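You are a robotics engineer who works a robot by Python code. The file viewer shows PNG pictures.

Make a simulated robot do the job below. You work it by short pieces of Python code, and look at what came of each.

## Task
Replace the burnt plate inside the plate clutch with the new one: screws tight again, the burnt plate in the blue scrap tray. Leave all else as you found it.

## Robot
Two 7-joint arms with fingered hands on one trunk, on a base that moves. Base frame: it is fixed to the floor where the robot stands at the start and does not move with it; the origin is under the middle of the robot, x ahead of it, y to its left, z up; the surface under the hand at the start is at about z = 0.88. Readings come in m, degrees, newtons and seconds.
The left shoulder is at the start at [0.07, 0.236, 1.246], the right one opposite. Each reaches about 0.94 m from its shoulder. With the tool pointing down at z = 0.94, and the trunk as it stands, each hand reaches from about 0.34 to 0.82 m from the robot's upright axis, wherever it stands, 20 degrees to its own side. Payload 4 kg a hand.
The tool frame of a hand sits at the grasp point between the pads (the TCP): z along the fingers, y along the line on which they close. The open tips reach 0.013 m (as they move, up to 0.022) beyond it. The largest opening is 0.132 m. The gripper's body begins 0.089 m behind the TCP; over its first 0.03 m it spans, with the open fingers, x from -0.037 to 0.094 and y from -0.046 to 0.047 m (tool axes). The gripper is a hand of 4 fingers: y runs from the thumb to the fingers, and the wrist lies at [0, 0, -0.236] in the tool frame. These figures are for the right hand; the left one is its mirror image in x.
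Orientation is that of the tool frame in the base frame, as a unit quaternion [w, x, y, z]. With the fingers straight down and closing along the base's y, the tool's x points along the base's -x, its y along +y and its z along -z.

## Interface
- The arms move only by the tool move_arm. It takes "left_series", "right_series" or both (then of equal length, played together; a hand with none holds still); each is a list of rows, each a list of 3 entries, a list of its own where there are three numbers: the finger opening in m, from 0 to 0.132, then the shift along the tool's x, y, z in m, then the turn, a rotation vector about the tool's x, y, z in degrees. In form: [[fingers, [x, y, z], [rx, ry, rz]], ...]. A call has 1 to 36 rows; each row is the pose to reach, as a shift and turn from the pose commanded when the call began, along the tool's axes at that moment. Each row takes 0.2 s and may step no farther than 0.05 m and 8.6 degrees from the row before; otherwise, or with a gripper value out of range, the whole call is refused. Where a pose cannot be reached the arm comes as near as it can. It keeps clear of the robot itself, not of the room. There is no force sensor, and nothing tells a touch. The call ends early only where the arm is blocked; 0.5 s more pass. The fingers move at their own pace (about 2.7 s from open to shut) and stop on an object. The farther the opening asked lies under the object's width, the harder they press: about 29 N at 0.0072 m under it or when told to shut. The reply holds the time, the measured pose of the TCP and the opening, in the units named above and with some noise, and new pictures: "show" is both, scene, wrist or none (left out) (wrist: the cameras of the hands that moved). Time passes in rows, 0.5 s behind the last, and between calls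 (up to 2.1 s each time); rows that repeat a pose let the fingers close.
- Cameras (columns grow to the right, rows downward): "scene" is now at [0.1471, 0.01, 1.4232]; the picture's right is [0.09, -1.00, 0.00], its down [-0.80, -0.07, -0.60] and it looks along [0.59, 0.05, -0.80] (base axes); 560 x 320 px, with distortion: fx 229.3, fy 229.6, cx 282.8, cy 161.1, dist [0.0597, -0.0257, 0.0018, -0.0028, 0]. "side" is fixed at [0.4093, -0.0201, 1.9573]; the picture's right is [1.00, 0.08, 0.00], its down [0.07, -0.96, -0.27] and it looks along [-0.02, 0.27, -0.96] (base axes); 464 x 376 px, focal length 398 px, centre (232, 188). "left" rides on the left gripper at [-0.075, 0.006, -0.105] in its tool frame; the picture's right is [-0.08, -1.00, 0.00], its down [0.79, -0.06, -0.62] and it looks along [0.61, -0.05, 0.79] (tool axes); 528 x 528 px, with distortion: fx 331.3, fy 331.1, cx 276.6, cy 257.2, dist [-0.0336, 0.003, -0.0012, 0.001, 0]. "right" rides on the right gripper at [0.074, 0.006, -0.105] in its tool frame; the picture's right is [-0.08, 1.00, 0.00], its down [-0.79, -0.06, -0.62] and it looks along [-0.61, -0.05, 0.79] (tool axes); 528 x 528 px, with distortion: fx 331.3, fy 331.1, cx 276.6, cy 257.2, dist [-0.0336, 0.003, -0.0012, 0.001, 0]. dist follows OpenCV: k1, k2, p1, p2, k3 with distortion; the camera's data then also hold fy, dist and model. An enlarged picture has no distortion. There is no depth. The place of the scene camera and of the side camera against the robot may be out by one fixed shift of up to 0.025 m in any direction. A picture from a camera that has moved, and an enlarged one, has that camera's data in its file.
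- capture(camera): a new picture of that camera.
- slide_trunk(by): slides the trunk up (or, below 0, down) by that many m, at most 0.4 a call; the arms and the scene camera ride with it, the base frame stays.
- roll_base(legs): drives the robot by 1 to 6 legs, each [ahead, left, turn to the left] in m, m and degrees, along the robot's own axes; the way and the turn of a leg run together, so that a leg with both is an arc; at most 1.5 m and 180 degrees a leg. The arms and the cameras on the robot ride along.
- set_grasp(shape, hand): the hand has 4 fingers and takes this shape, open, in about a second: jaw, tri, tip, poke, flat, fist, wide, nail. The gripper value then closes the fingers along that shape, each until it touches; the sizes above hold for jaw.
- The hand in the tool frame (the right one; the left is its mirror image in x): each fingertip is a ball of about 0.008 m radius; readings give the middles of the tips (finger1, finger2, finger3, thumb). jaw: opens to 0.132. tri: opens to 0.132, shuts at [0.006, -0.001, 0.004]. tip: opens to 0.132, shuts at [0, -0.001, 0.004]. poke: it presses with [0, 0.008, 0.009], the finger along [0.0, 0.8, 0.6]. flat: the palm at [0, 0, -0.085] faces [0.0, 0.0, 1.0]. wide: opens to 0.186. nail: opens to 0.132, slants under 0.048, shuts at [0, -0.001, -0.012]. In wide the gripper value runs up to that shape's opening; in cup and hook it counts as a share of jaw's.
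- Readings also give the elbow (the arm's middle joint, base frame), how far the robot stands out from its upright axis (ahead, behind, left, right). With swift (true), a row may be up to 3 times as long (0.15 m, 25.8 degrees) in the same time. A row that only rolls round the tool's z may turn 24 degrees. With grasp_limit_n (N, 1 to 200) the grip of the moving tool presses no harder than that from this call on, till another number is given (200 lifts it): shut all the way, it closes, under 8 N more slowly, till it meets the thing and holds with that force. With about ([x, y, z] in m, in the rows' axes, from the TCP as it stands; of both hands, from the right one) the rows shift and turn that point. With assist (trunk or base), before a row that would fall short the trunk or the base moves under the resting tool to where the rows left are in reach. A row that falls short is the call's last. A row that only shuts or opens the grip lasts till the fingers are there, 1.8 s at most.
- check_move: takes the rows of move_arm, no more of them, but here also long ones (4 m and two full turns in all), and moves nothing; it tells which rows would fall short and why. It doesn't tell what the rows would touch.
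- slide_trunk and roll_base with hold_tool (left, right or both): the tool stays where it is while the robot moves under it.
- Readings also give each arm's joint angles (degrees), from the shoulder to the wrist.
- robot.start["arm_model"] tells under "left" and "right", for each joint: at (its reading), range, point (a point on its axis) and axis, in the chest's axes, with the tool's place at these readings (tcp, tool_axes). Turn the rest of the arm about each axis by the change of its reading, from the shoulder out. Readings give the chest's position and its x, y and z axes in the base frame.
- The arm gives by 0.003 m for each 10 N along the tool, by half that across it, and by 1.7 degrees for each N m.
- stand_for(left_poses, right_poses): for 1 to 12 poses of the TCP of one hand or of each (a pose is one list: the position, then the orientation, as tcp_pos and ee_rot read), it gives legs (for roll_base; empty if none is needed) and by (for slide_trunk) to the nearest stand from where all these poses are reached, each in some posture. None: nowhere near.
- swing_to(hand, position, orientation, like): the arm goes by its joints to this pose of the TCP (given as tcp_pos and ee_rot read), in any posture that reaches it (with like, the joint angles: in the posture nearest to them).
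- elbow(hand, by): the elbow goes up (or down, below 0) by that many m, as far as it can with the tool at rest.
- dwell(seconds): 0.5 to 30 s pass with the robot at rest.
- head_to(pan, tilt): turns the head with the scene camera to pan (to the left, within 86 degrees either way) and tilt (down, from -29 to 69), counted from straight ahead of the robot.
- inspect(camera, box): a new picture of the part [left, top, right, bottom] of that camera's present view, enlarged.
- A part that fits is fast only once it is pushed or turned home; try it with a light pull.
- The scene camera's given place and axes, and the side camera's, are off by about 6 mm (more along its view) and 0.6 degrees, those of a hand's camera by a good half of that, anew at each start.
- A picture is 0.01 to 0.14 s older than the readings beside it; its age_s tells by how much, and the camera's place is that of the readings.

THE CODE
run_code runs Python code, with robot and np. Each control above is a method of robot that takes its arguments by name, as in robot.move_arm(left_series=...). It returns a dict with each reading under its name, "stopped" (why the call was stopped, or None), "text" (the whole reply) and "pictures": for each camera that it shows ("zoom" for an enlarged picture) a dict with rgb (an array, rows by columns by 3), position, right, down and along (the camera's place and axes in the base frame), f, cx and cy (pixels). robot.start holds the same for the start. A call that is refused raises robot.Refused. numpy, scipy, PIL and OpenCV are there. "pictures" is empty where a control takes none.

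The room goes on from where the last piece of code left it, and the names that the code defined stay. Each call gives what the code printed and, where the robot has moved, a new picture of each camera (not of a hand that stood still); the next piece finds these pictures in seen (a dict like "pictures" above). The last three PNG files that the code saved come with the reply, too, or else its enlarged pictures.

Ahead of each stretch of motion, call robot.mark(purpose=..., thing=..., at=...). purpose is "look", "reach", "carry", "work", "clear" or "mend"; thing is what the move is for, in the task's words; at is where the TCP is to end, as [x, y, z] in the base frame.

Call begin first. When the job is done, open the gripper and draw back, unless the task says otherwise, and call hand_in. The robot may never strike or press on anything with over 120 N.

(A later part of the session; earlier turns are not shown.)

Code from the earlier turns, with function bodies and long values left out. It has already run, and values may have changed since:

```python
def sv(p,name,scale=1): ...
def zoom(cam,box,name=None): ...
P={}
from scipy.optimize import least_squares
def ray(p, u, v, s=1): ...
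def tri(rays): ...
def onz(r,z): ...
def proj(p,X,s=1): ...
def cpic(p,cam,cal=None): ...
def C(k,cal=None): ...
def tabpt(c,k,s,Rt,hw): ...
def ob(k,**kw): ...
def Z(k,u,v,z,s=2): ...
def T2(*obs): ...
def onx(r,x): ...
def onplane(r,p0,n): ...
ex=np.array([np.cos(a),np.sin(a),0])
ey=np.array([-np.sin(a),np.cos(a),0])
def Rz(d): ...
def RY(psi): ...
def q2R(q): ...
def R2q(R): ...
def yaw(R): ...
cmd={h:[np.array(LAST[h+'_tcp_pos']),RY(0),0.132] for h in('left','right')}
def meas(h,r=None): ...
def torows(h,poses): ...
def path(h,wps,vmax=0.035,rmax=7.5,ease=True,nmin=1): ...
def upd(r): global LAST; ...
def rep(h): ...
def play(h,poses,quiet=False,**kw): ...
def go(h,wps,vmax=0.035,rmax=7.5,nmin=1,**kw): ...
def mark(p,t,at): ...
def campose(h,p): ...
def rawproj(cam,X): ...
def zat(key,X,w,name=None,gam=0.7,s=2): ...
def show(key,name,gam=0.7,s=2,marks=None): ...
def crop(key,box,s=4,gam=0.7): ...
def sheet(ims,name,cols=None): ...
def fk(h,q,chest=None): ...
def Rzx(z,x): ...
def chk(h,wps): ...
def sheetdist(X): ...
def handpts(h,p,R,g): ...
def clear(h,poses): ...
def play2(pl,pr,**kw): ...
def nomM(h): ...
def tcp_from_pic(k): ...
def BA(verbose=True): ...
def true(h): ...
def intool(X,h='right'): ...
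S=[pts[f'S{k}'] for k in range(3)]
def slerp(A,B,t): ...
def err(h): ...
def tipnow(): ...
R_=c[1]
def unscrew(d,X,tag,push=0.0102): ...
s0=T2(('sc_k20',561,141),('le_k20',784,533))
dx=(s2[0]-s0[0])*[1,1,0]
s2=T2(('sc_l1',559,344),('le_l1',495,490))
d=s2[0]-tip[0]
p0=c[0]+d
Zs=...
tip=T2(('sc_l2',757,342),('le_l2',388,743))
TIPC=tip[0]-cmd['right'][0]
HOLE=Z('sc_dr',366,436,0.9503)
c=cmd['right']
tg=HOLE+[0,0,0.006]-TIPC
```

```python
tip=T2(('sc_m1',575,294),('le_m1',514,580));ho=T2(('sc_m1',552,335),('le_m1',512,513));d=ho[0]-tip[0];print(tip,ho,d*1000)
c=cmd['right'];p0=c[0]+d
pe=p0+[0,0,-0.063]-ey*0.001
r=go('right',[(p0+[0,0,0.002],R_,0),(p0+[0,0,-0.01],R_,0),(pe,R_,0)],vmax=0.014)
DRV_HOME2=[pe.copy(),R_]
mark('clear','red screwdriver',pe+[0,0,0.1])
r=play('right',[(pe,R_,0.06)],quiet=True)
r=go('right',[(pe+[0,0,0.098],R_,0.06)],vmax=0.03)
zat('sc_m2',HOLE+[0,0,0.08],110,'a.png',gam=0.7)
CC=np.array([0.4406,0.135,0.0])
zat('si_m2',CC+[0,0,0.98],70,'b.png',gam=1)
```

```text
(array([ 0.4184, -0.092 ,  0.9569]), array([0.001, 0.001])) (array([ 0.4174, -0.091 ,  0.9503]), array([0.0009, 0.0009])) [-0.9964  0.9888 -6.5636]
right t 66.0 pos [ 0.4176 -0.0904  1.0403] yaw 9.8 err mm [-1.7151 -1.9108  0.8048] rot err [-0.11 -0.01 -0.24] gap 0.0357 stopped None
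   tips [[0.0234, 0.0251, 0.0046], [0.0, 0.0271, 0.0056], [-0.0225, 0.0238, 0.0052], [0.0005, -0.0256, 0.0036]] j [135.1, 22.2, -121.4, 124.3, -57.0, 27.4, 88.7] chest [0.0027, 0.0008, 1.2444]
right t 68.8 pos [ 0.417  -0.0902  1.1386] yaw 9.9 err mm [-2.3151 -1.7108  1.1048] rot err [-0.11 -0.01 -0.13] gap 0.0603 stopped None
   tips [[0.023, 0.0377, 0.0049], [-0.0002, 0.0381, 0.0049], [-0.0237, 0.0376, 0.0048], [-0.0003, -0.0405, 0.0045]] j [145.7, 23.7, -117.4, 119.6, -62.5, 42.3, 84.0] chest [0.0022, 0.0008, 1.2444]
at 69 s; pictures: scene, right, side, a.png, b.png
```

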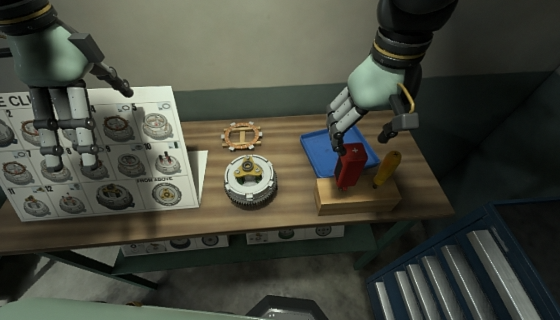

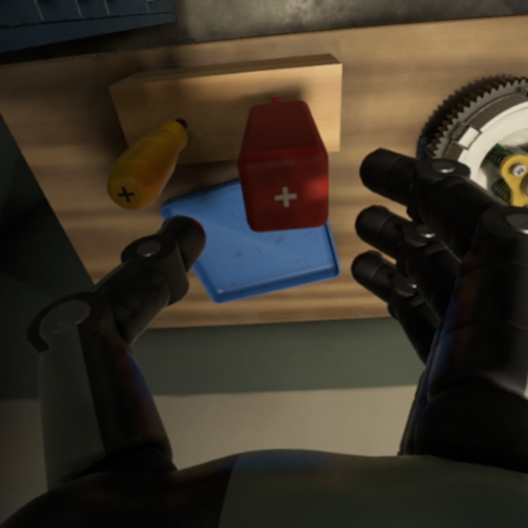

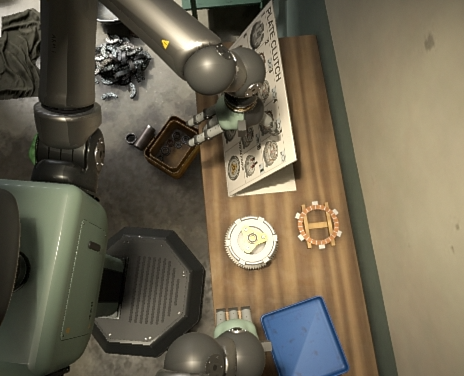

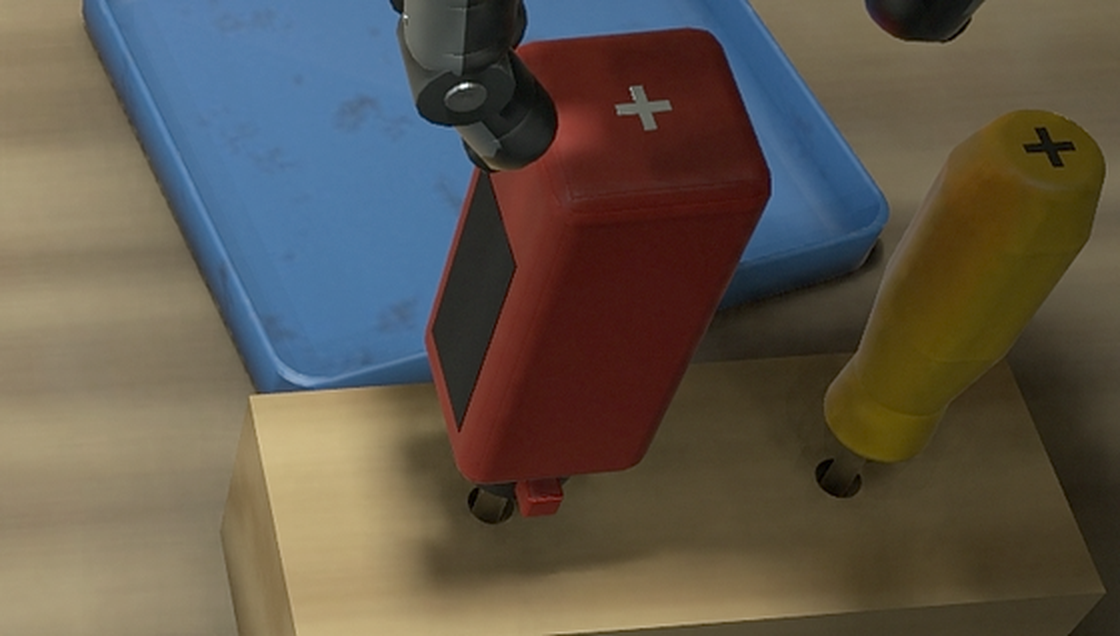

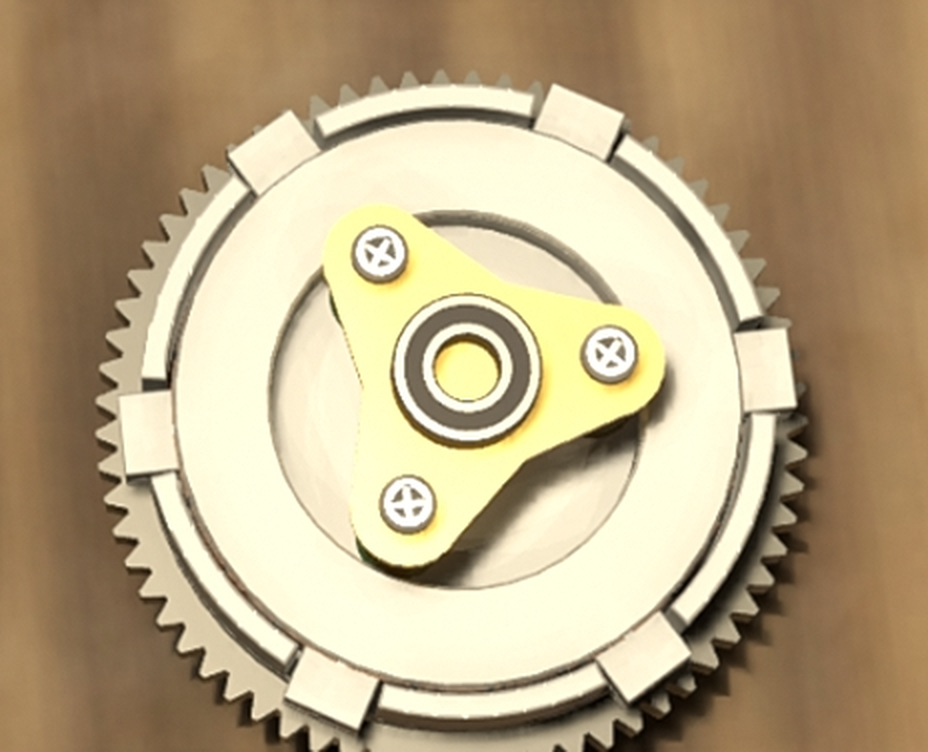

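```python
def circfit(obs,c0,r0,z0,fix_c=False):
    """obs: list of (pic,u,v) on one horizontal circle"""
    rays=[ray(C(k),u,v,2) for k,u,v in obs]
    def f(x):
        c=c0[:2] if fix_c else x[2:]
        return [np.linalg.norm(onz(r,x[0])[:2]-c)-x[1] for r in rays]
    s=least_squares(f,[z0,r0]+([] if fix_c else list(c0[:2])),x_scale=0.001);return s.x,np.abs(s.fun).max()
B=T2(('sc_l2',557,313),('le_l2',516,528));print('bearing top',B)
print('outer r',np.linalg.norm(Z('le_l2',392,522,B[0][2])-Z('le_l2',640,525,B[0][2]))/2,np.linalg.norm(Z('sc_l2',428,320,B[0][2])-Z('sc_l2',689,314,B[0][2]))/2)
def zedge(k,u,v,c,r):
    o,d=ray(C(k),u,v,2);a=d[0]**2+d[1]**2;q=o[:2]-c[:2];b=2*q@d[:2];cc=q@q-r*r
    D=np.sqrt(b*b-4*a*cc);return [o[2]+d[2]*t for t in((-b-D)/(2*a),(-b+D)/(2*a))]
print('bearing foot',zedge('le_l2',516,387,B[0],0.013),zedge('sc_l2',565,466,B[0],0.013))
for nm,a,b in[('S0',(556,120),(755,535)),('S1',(335,433),(400,368)),('S2',(776,406),(389,661))]: print(nm,T2(('sc_l2',*a),('le_l2',*b)))
print('waist',Z('sc_l2',565,512,0.9800),'thick',[onplane(ray(C('sc_l2'),566,533,2),Z('sc_l2',565,512,0.98),ex)])
print('wall corner',T2(('sc_l2',519,86),('le_l2',1022,277)),T2(('sc_l2',672,74),('le_l2',1002,394)))
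zat('le_m3',CC+[0,0,0.945],150,'a.png');zat('sc_m3',CC+[0,0,0.945],64,'b.png')
```

```text
bearing top (array([0.4396, 0.1351, 0.9904]), array([0.0007, 0.0007]))
outer r 0.013771527537276217 0.01403373823816649
bearing foot [np.float64(0.9807173024756091), np.float64(0.9519485570198696)] [np.float64(0.9812943850776213), np.float64(0.9438478401037931)]
S0 (array([0.4656, 0.14  , 0.9904]), array([0.0005, 0.0005]))
S1 (array([0.4221, 0.1557, 0.9904]), array([0.0007, 0.0007]))
S2 (array([0.4305, 0.1099, 0.9893]), array([0.0008, 0.0008]))
waist [0.4218 0.1319 0.98  ] thick [array([0.4218, 0.1323, 0.9759])]
wall corner (array([0.4965, 0.1547, 0.955 ]), array([0.0004, 0.0004])) (array([0.4999, 0.1366, 0.9553]), array([0.0004, 0.0004]))
at 69 s; pictures: a.png, b.png
```

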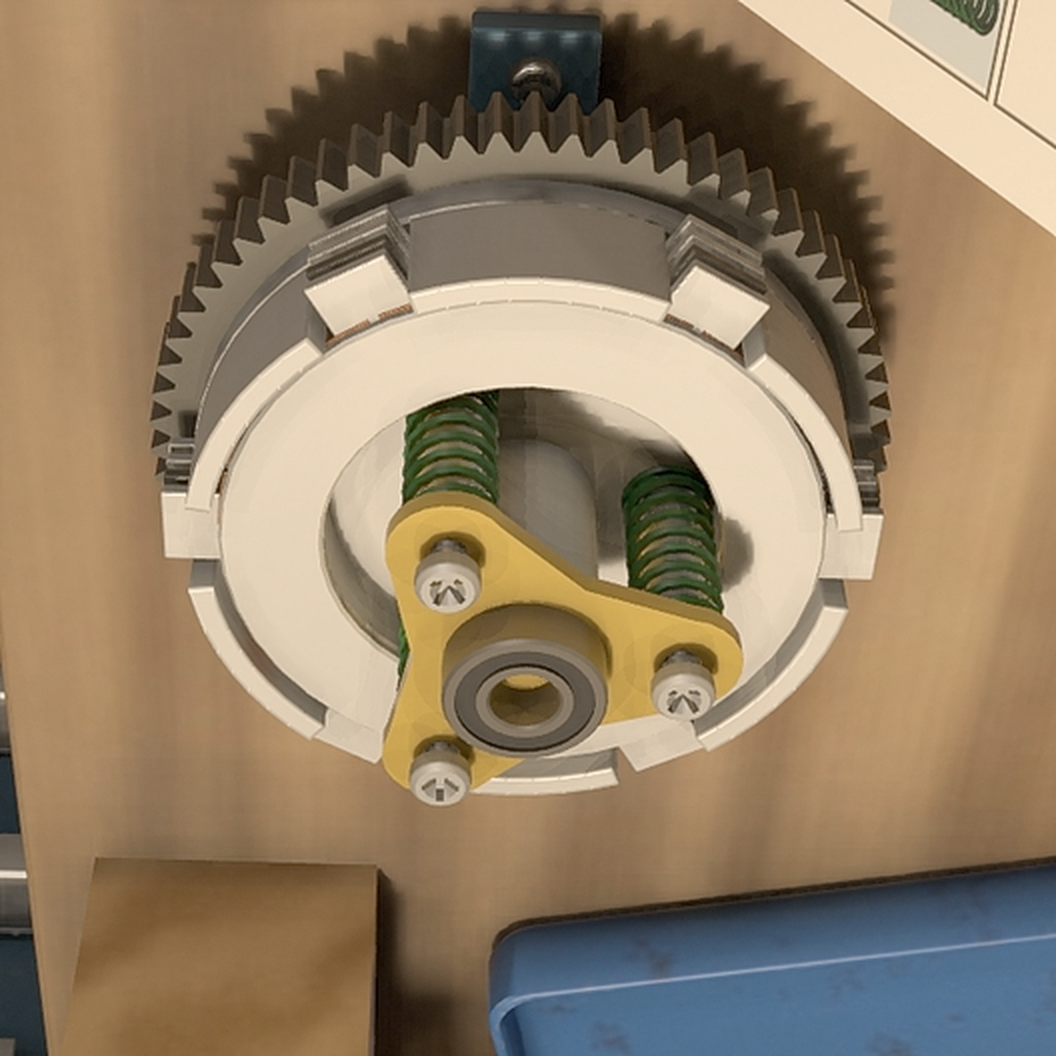

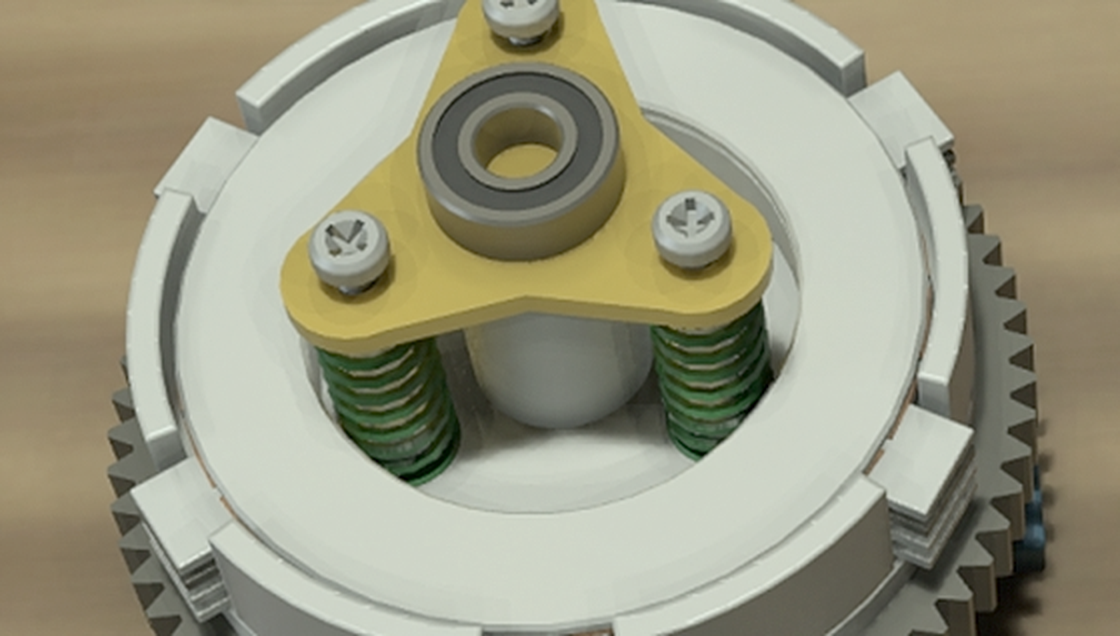

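```python
CC=np.array([0.4400,0.1351,0.0])
def UV(u,v,z): return CC+u*ex+v*ey+np.array([0,0,z])
ERR={'right':np.array([-0.0018,-0.0016,0.0003])}
def aim(X,R,h='right'):
    """command that puts the middle between the pinching tips' line (tool y=-0.0005) at X (TCP height)"""
    return np.asarray(X)-R@np.array([0,-0.0005,0])-ERR[h]
RG=RY(70)
g=CC+[0,0,0.994]+RG[:,0]*0.002
chk('right',[(aim(g,RG),RG,0.03),(aim(UV(0.235,-0.095,0.897),RY(100)),RY(100),0.03),(aim(UV(0.25,-0.25,0.91),RY(100)),RY(100),0.03)])
mark('reach','lifter plate with its three screws',g)
r=robot.set_grasp(shape='tip',hand='right');upd(r);cmd['right'][2]=0.132
c=cmd['right']
ps=path('right',[(c[0]+[0.005,0.07,0.0],RY(25),0.09),(aim(g+[0,-0.02,0.06],RG),RY(66),0.045),(aim(g+[0,0,0.018],RG),RG,0.037)],vmax=0.03)
print(clear('right',ps))
r=play('right',ps)
zat('ri_n1',B[0],200,'a.png');zat('le_n1',B[0]+[0,0,0.005],110,'b.png');zat('sc_n1',B[0]+[0,0,0.005],70,'c.png')
```

```text
right hand would fall short: row 2, 3 (row 2: the arm would meet the robot's body; short by 0.063 m and 7.0 degrees; another posture of the arm reaches the last pose; with assist the robot looks for a place from which the rows are in reach)
right fingertips at the last pose, as now bent (base frame): [[0.696, -0.097, 0.905], [0.692, -0.074, 0.905], [0.688, -0.052, 0.905], [0.769, -0.061, 0.906]]
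0.11114305162637955
right t 72.4 pos [0.439  0.1336 1.0121] yaw 70.2 err mm [-1.6461 -1.3916  0.4   ] rot err [-0.23  0.12  0.21] gap 0.0331 stopped None
   tips [[0.0228, 0.1003, -0.0105], [0.0, 0.02, 0.0038], [-0.0235, 0.0992, -0.0098], [-0.0001, -0.0246, 0.0034]] j [131.6, -14.6, -121.5, 93.1, -44.4, 37.8, 41.7] chest [0.0033, 0.0026, 1.2454]
at 72 s; pictures: scene, right, side, a.png, b.png, c.png
```

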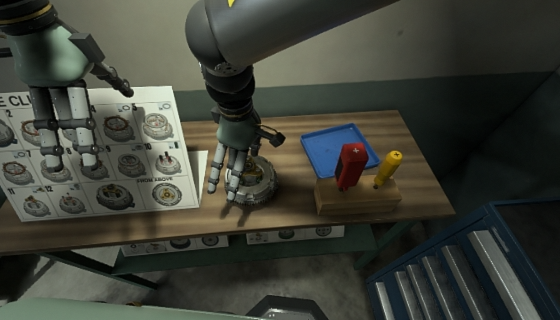

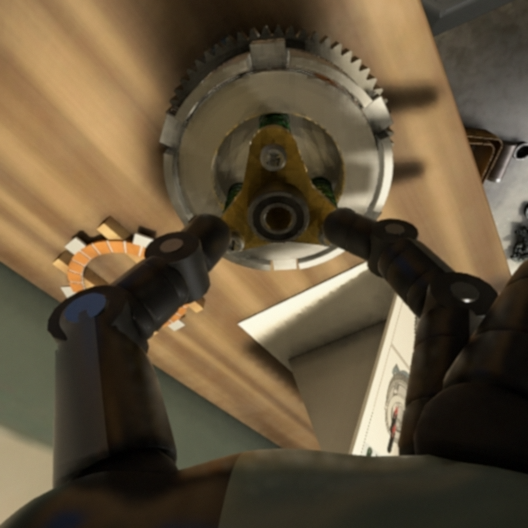

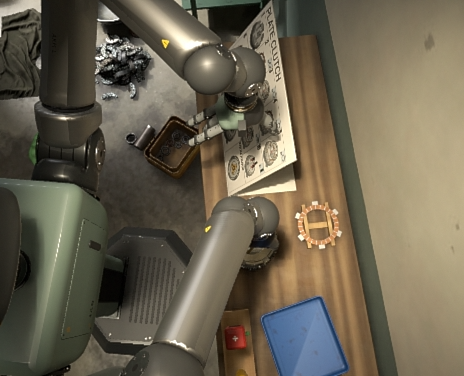

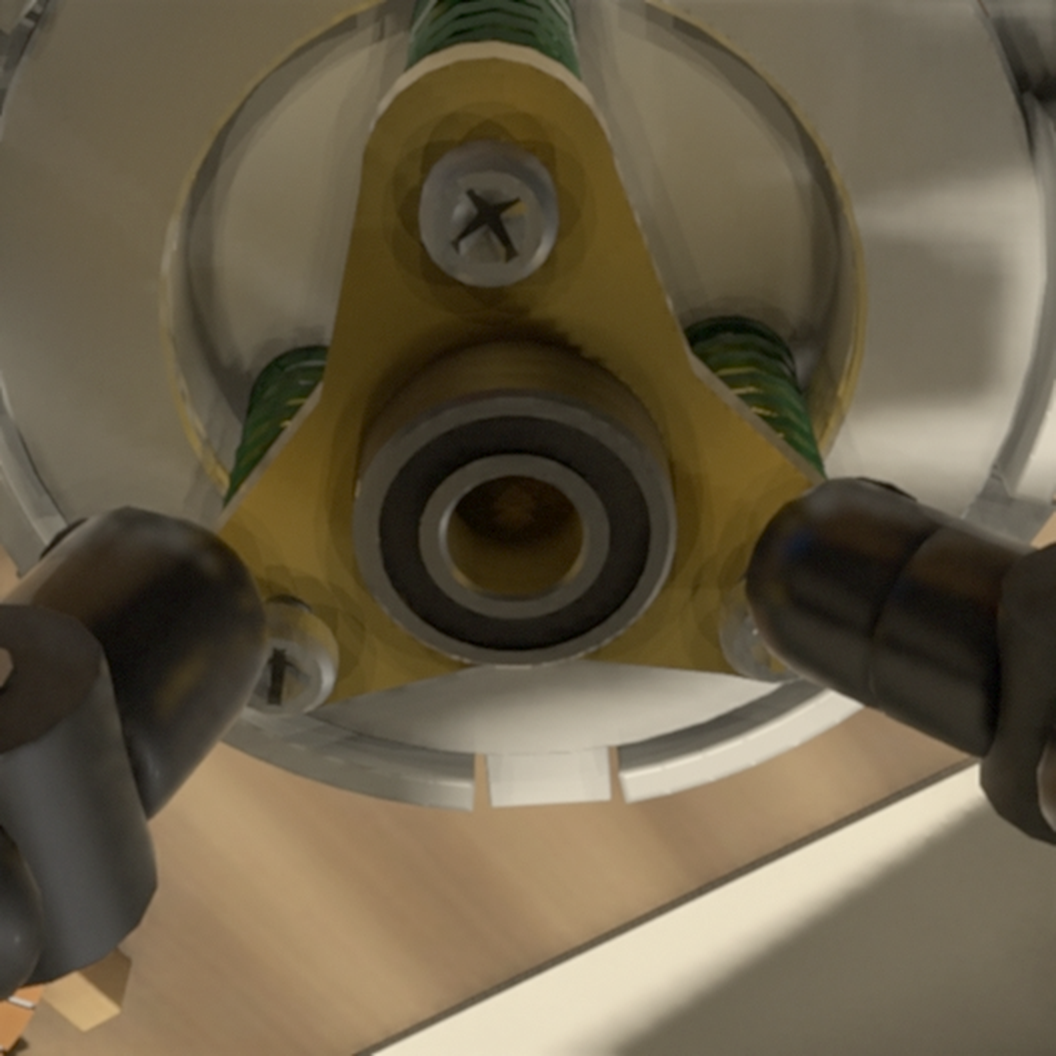

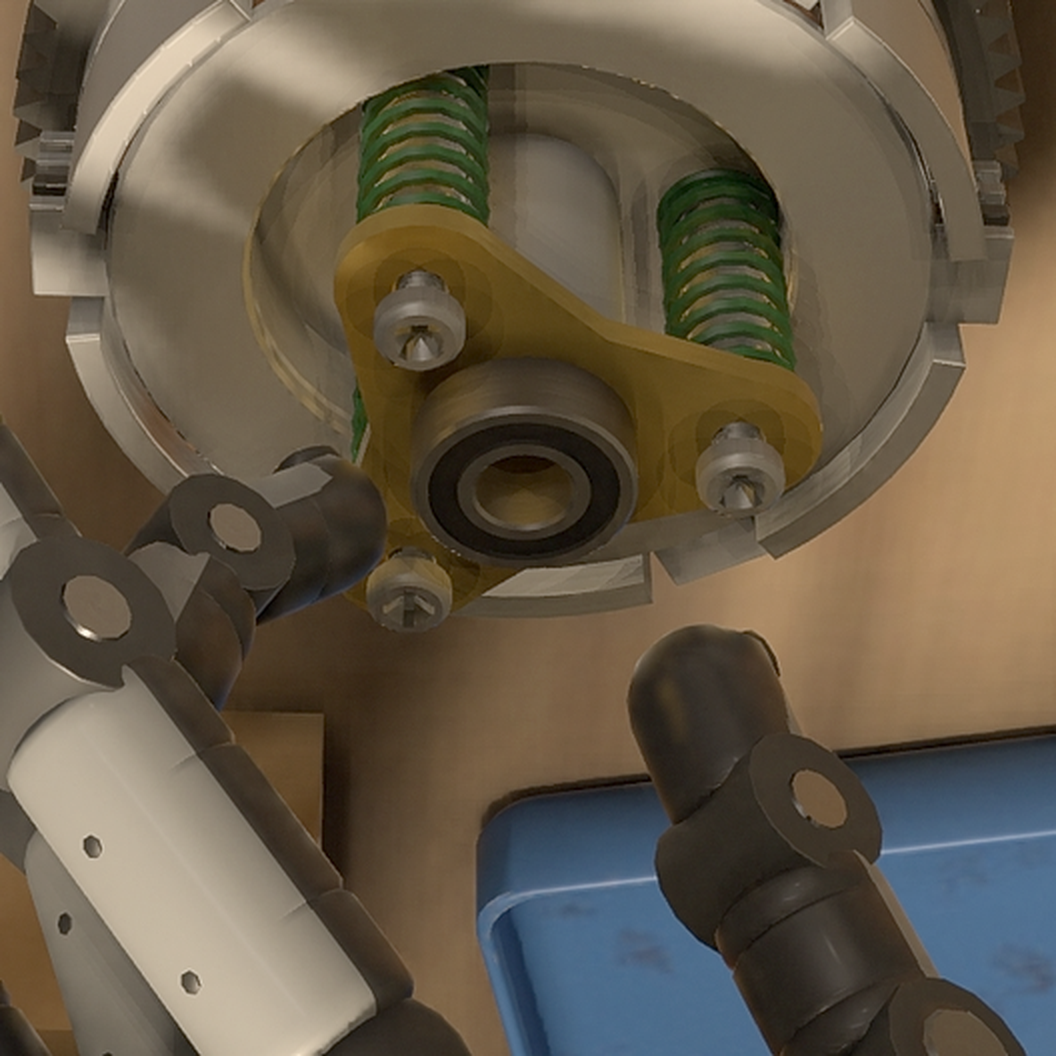

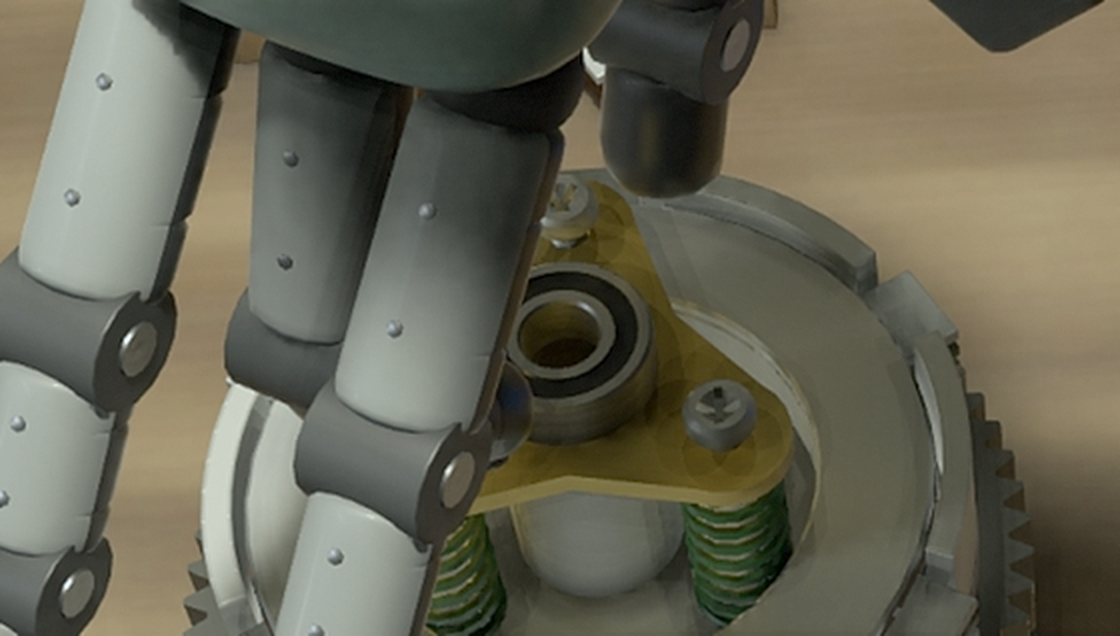

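```python
def toolray(k,u,v):
    p,R=tcp_from_pic(k);o,d=ray(C(k),u,v,2);return R.T@(o-p),R.T@d
def ballx0(k,uvs,r,x=0.0):
    rs=[toolray(k,*q) for q in uvs]
    o,d=rs[0];g0=o+d*(x-o[0])/d[0]
    best=None
    for s in(-1,1):
        f=lambda q:[np.linalg.norm(np.cross(d,np.array([x,q[0],q[1]])-o))-r for o,d in rs]
        a=least_squares(f,[g0[1]+s*r,g0[2]],x_scale=0.001)
        if best is None or a.cost<best.cost: best=a
    return best.x
print('finger',ballx0('ri_n1',[(747,585),(762,535),(800,495),(762,635)],0.0083),'thumb',ballx0('ri_n1',[(266,622),(252,570),(210,527),(255,672)],0.0091))
pm,Rm=tcp_from_pic('ri_n1');print(pm,pm-cmd['right'][0])
Bn=T2(('le_n1',525,490),('sc_n1',565,336));print('bearing',Bn,Rm.T@(Bn[0]-pm))
Bn2=T2(('le_n1',525,490),('ri_n1',515,536));print('bearing',Bn2,Rm.T@(Bn2[0]-pm))
print('S2',T2(('le_n1',408,607),('sc_n1',718,406)),T2(('le_n1',408,607),('ri_n1',487,222)))
Th=T2(('le_n1',700,697),('sc_n1',663,140));print('thumb',Th,Rm.T@(Th[0]-pm))
for nm,u,v,z in[('lifter',0.235,-0.095,0.897),('A',0.10,-0.09,0.90),('new',0.188,0.032,0.90),('spring',0.25,-0.17,0.91),('tray',0.105,-0.26,0.895)]:
  for psi in(70,100):
    R=RY(psi);t=aim(UV(u,v,z),R);print(nm,psi,end=' ');
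    print(robot.check_move(right_series=torows('right',[(cmd['right'][0]+[0,0,0.02],RG,0.03),(np.array([t[0],t[1],1.0]),R,0.03),(t,R,0.03)]))['text'].split('\n')[0])
```

```text
finger [0.0254 0.0039] thumb [-0.0296  0.0048]
[0.4387 0.1322 1.0109] [-0.0019 -0.0028 -0.0008]
bearing (array([0.4399, 0.1349, 0.9895]), array([0.0007, 0.0007])) [-0.0031 -0.0002  0.0213]
bearing (array([0.4402, 0.1354, 0.9897]), array([0.0009, 0.0009])) [-0.0036 -0.0003  0.0212]
S2 (array([0.4304, 0.1102, 0.9882]), array([0.0007, 0.0007])) (array([0.431 , 0.1099, 0.9875]), array([0.0011, 0.0011]))
thumb (array([0.4645, 0.1224, 1.0075]), array([0.0008, 0.0008])) [ 0.0006 -0.0276  0.0033]
lifter 70 right hand would fall short: row 2, 3 (row 2: the arm would meet the robot's body; short by 0.07 m and 0.0 degrees; the last pose is in reach with the trunk moved by -0.05 m; with assist the robot looks for a place from which the rows are in reach)
lifter 100 right hand would fall short: row 2, 3 (row 2: the arm would meet the robot's body; short by 0.07 m and 8.0 degrees; the last pose is in reach with the trunk moved by -0.05 m; with assist the robot looks for a place from which the rows are in reach)
A 70 every row is in reach
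A 100 every row is in reach
new 70 right hand would fall short: row 2, 3 (row 2: joint 2 at its end (1 is at the shoulder); short by 0.097 m and 0.0 degrees; no clear posture reaches the last pose from here; it does with the base 0.071 m ahead and 0.071 to the left; it does with the tool turned by [14.0, -5.0, 0.0] degrees about the base axes; with assist the robot looks for a place from which the rows are in reach)
new 100 right hand would fall short: row 2, 3 (row 2: the arm would meet the robot's body; short by 0.11 m and 17.0 degrees; no clear posture reaches the last pose from here; it does with the base 0.071 m ahead and 0.071 to the left; it does with the tool turned by [12.0, -9.0, 0.0] degrees about the base axes; with assist the robot looks for a place from which the rows are in reach)
spring 70 right hand would fall short: row 2, 3 (row 2: joint 3 at its end (1 is at the shoulder); short by 0.046 m and 0.0 degrees; another posture of the arm reaches the last pose; with assist the robot looks for a place from which the rows are in reach)
spring 100 right hand would fall short: row 2, 3 (row 2: joint 2, 3 at its end (1 is at the shoulder); short by 0.045 m and 4.0 degrees; another posture of the arm reaches the last pose; with assist the robot looks for a place from which the rows are in reach)
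tray 70 every row is in reach
tray 100 every row is in reach
at 72 s; pictures: scene, side
```

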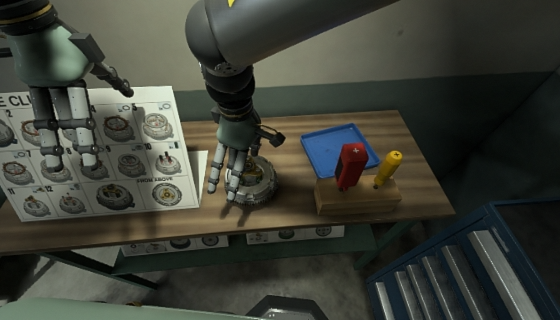

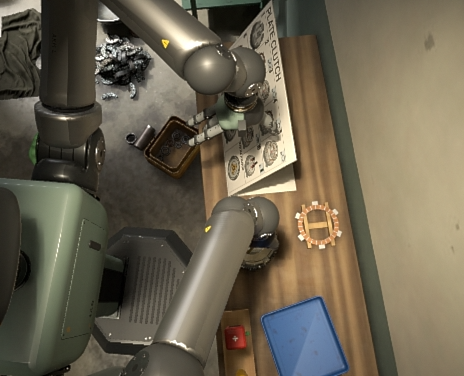

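```python
T_=[('lifter',UV(0.235,-0.095,0.897),100),('A',UV(0.10,-0.09,0.90),120),('new',UV(0.188,0.032,0.90),70),('spring',UV(0.25,-0.17,0.91),100),('spring3',UV(0.25,-0.25,0.91),100),('tray',UV(0.105,-0.26,0.895),68),('tray2',UV(0.105,-0.26,0.895),-22),('clutch',UV(0,0,0.945),40),('clutch',UV(0,0,0.945),100),('drv',np.array([0.418,-0.092,1.04]),10),('scr',UV(0,0,1.14),10)]
print(robot.stand_for(right_poses=[list(map(float,p))+list(map(float,R2q(RY(a)))) for n,p,a in T_[:11]])['text'])
for turn in(15,22):
  Q=Rz(-turn);print('turn',turn)
  for n,p,a in T_:
    R=Q@RY(a);t=Q@p;c0=Q@(cmd['right'][0]+[0,0,0.05])
    print('  ',n,robot.check_move(right_series=torows('right',[(c0,Q@RG,0.03),(np.array([t[0],t[1],max(1.0,t[2])]),R,0.03),(t,R,0.03)]))['text'].split('\n')[0][:200])
P['si_n2']=p=zoom('side',[60,110,260,376]);show('si_n2','a.png',0.6)
```

```text
legs: [[0.15, 0.0, 0.0]]
by: -0.1
turn 15
   lifter every row is in reach
   A every row is in reach
   new every row is in reach
   spring every row is in reach
   spring3 every row is in reach
   tray every row is in reach
   tray2 every row is in reach
   clutch every row is in reach
   clutch every row is in reach
   drv every row is in reach
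   scr every row is in reach
turn 22
   lifter every row is in reach
   A every row is in reach
   new every row is in reach
   spring every row is in reach
   spring3 every row is in reach
   tray every row is in reach
   tray2 every row is in reach
   clutch every row is in reach
   clutch every row is in reach
   drv every row is in reach
   scr every row is in reach
at 72 s; pictures: scene, side, a.png
```

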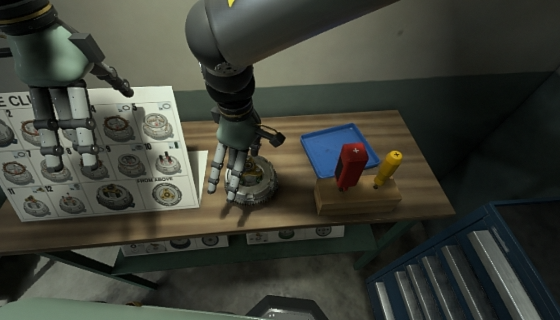

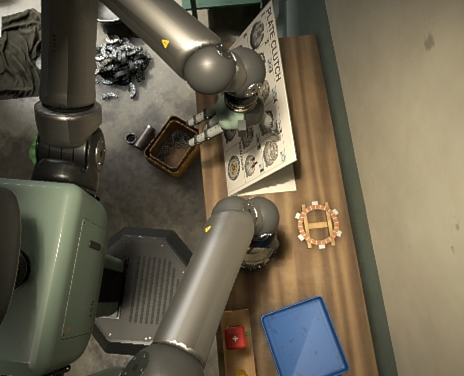

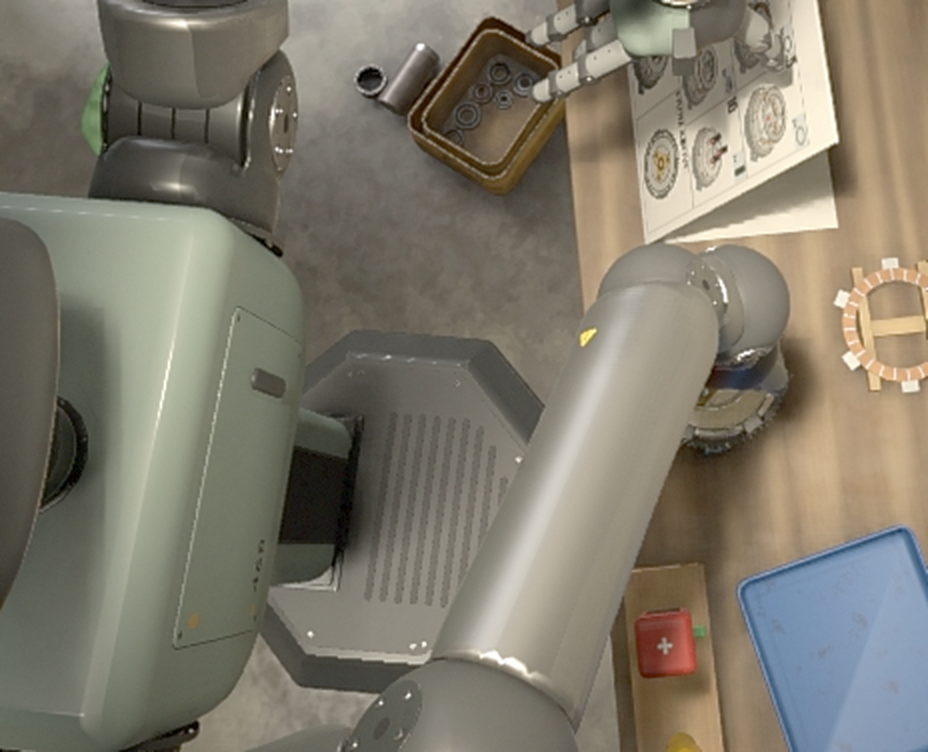

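```python
c=cmd['right'];p0=c[0]+RG@np.array([-0.0012,0.0012,0.0175])
LIFT_HOME=p0.copy()
r=go('right',[(p0+[0,0,0.008],RG,0.036),(p0,RG,0.035)],vmax=0.008,quiet=True)
r=play('right',[(p0,RG,0.022)],grasp_limit_n=15)
zat('ri_n3',B[0],200,'a.png');zat('le_n3',B[0]+[0,0,0.005],110,'b.png')
```

```text
right t 74.7 pos [0.4376 0.1332 0.9957] yaw 70.0 err mm [-2.3289 -3.3297  1.5   ] rot err [-0.32  0.06 -0.04] gap 0.027 stopped None
   tips [[0.0222, 0.0939, -0.0046], [0.0, 0.0175, 0.0039], [-0.0235, 0.0952, -0.0062], [-0.0005, -0.0237, 0.0034]] j [127.6, -14.6, -120.1, 92.4, -48.0, 34.6, 40.1] chest [0.003, 0.002, 1.2456]
at 75 s; pictures: scene, right, side, a.png, b.png
```

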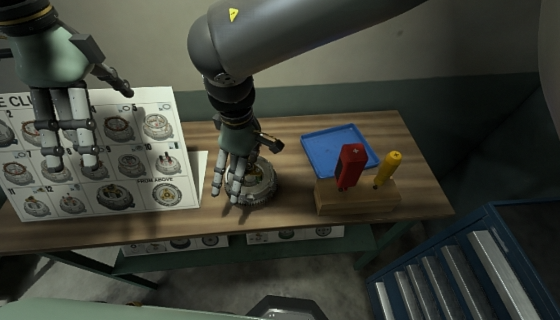

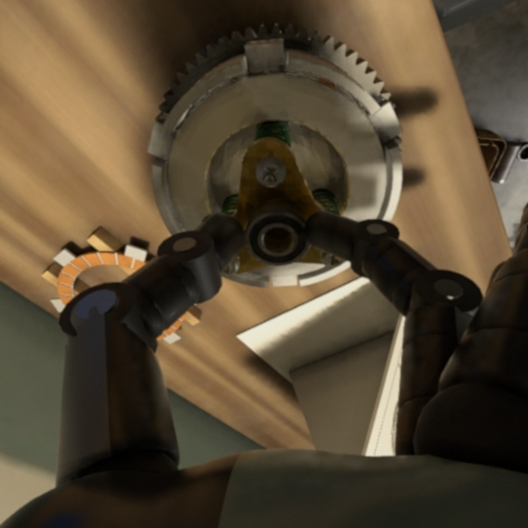

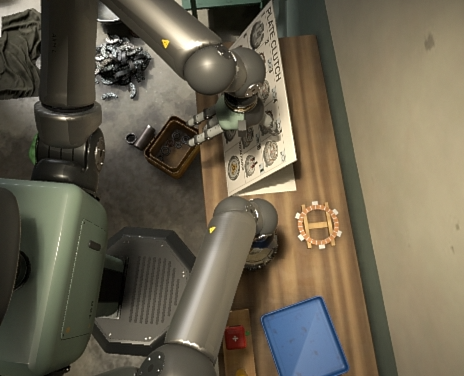

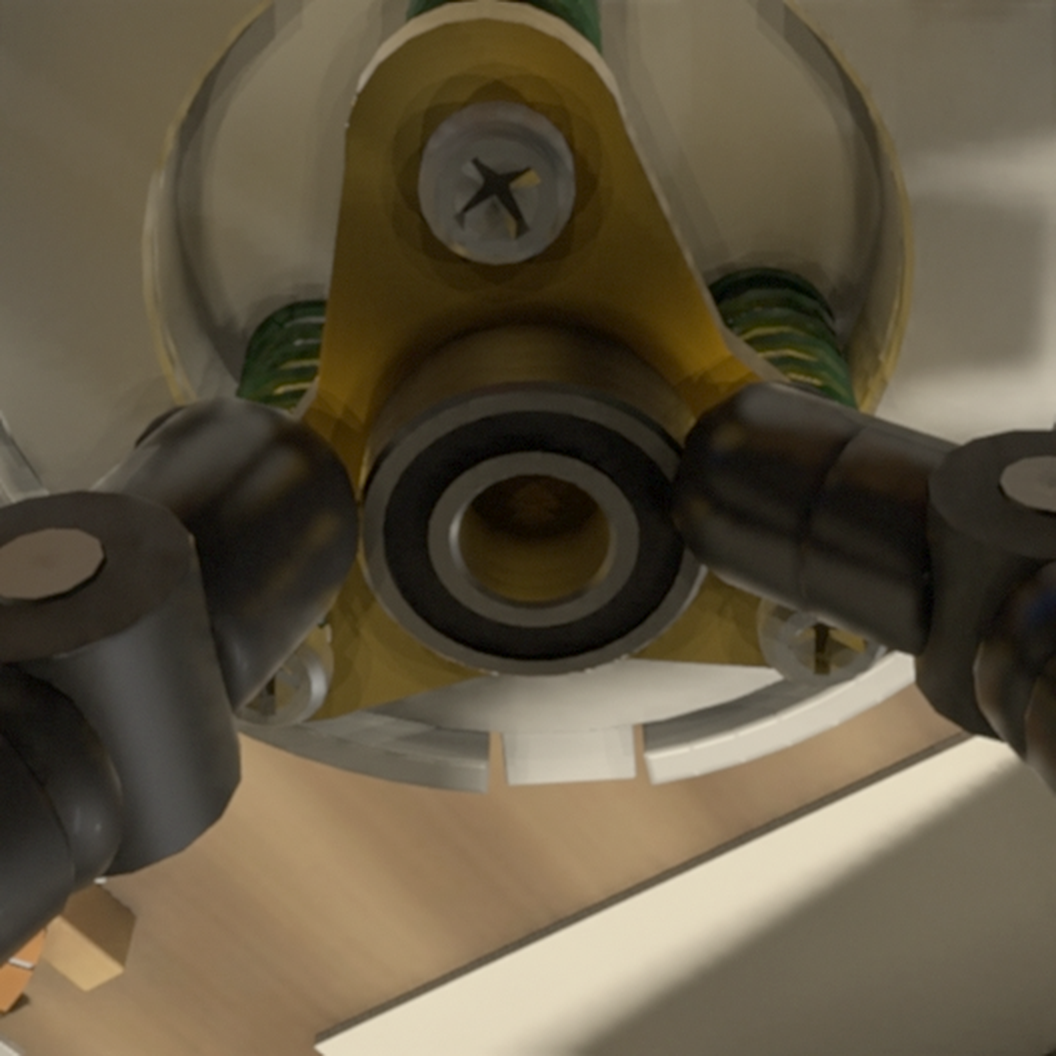

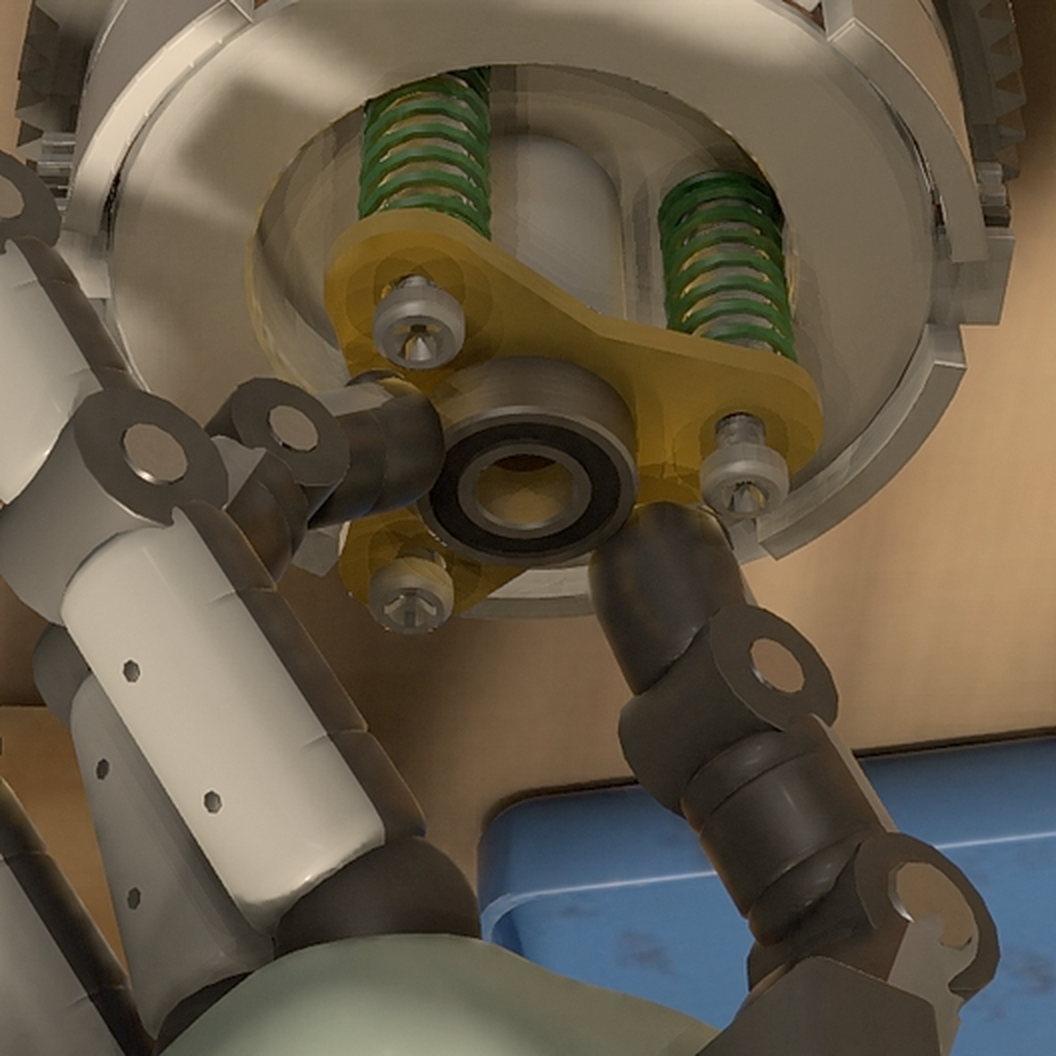

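```python
mark('carry','lifter plate with its screws to the bench',UV(0.235,-0.095,0.897))
r=go('right',[(p0+[0,0,0.016],RG,0.022)],vmax=0.005)
zat('ri_n4',B[0]+[0,0,0.012],200,'a.png');zat('le_n4',B[0]+[0,0,0.005],110,'b.png');zat('sc_n4',B[0]+[0,0,0.005],70,'c.png')
```

```text
right t 76.3 pos [0.4386 0.1355 1.0101] yaw 70.0 err mm [-1.3289 -1.0297 -0.1   ] rot err [-0.16  0.03  0.05] gap 0.0217 stopped None
   tips [[0.0226, 0.0989, -0.0097], [-0.0001, 0.0183, 0.0053], [-0.0234, 0.1016, -0.0121], [0.0002, -0.0201, 0.0051]] j [129.1, -13.9, -119.0, 92.3, -48.7, 36.2, 39.7] chest [0.0031, 0.0024, 1.2456]
at 76 s; pictures: scene, right, side, a.png, b.png, c.png
```

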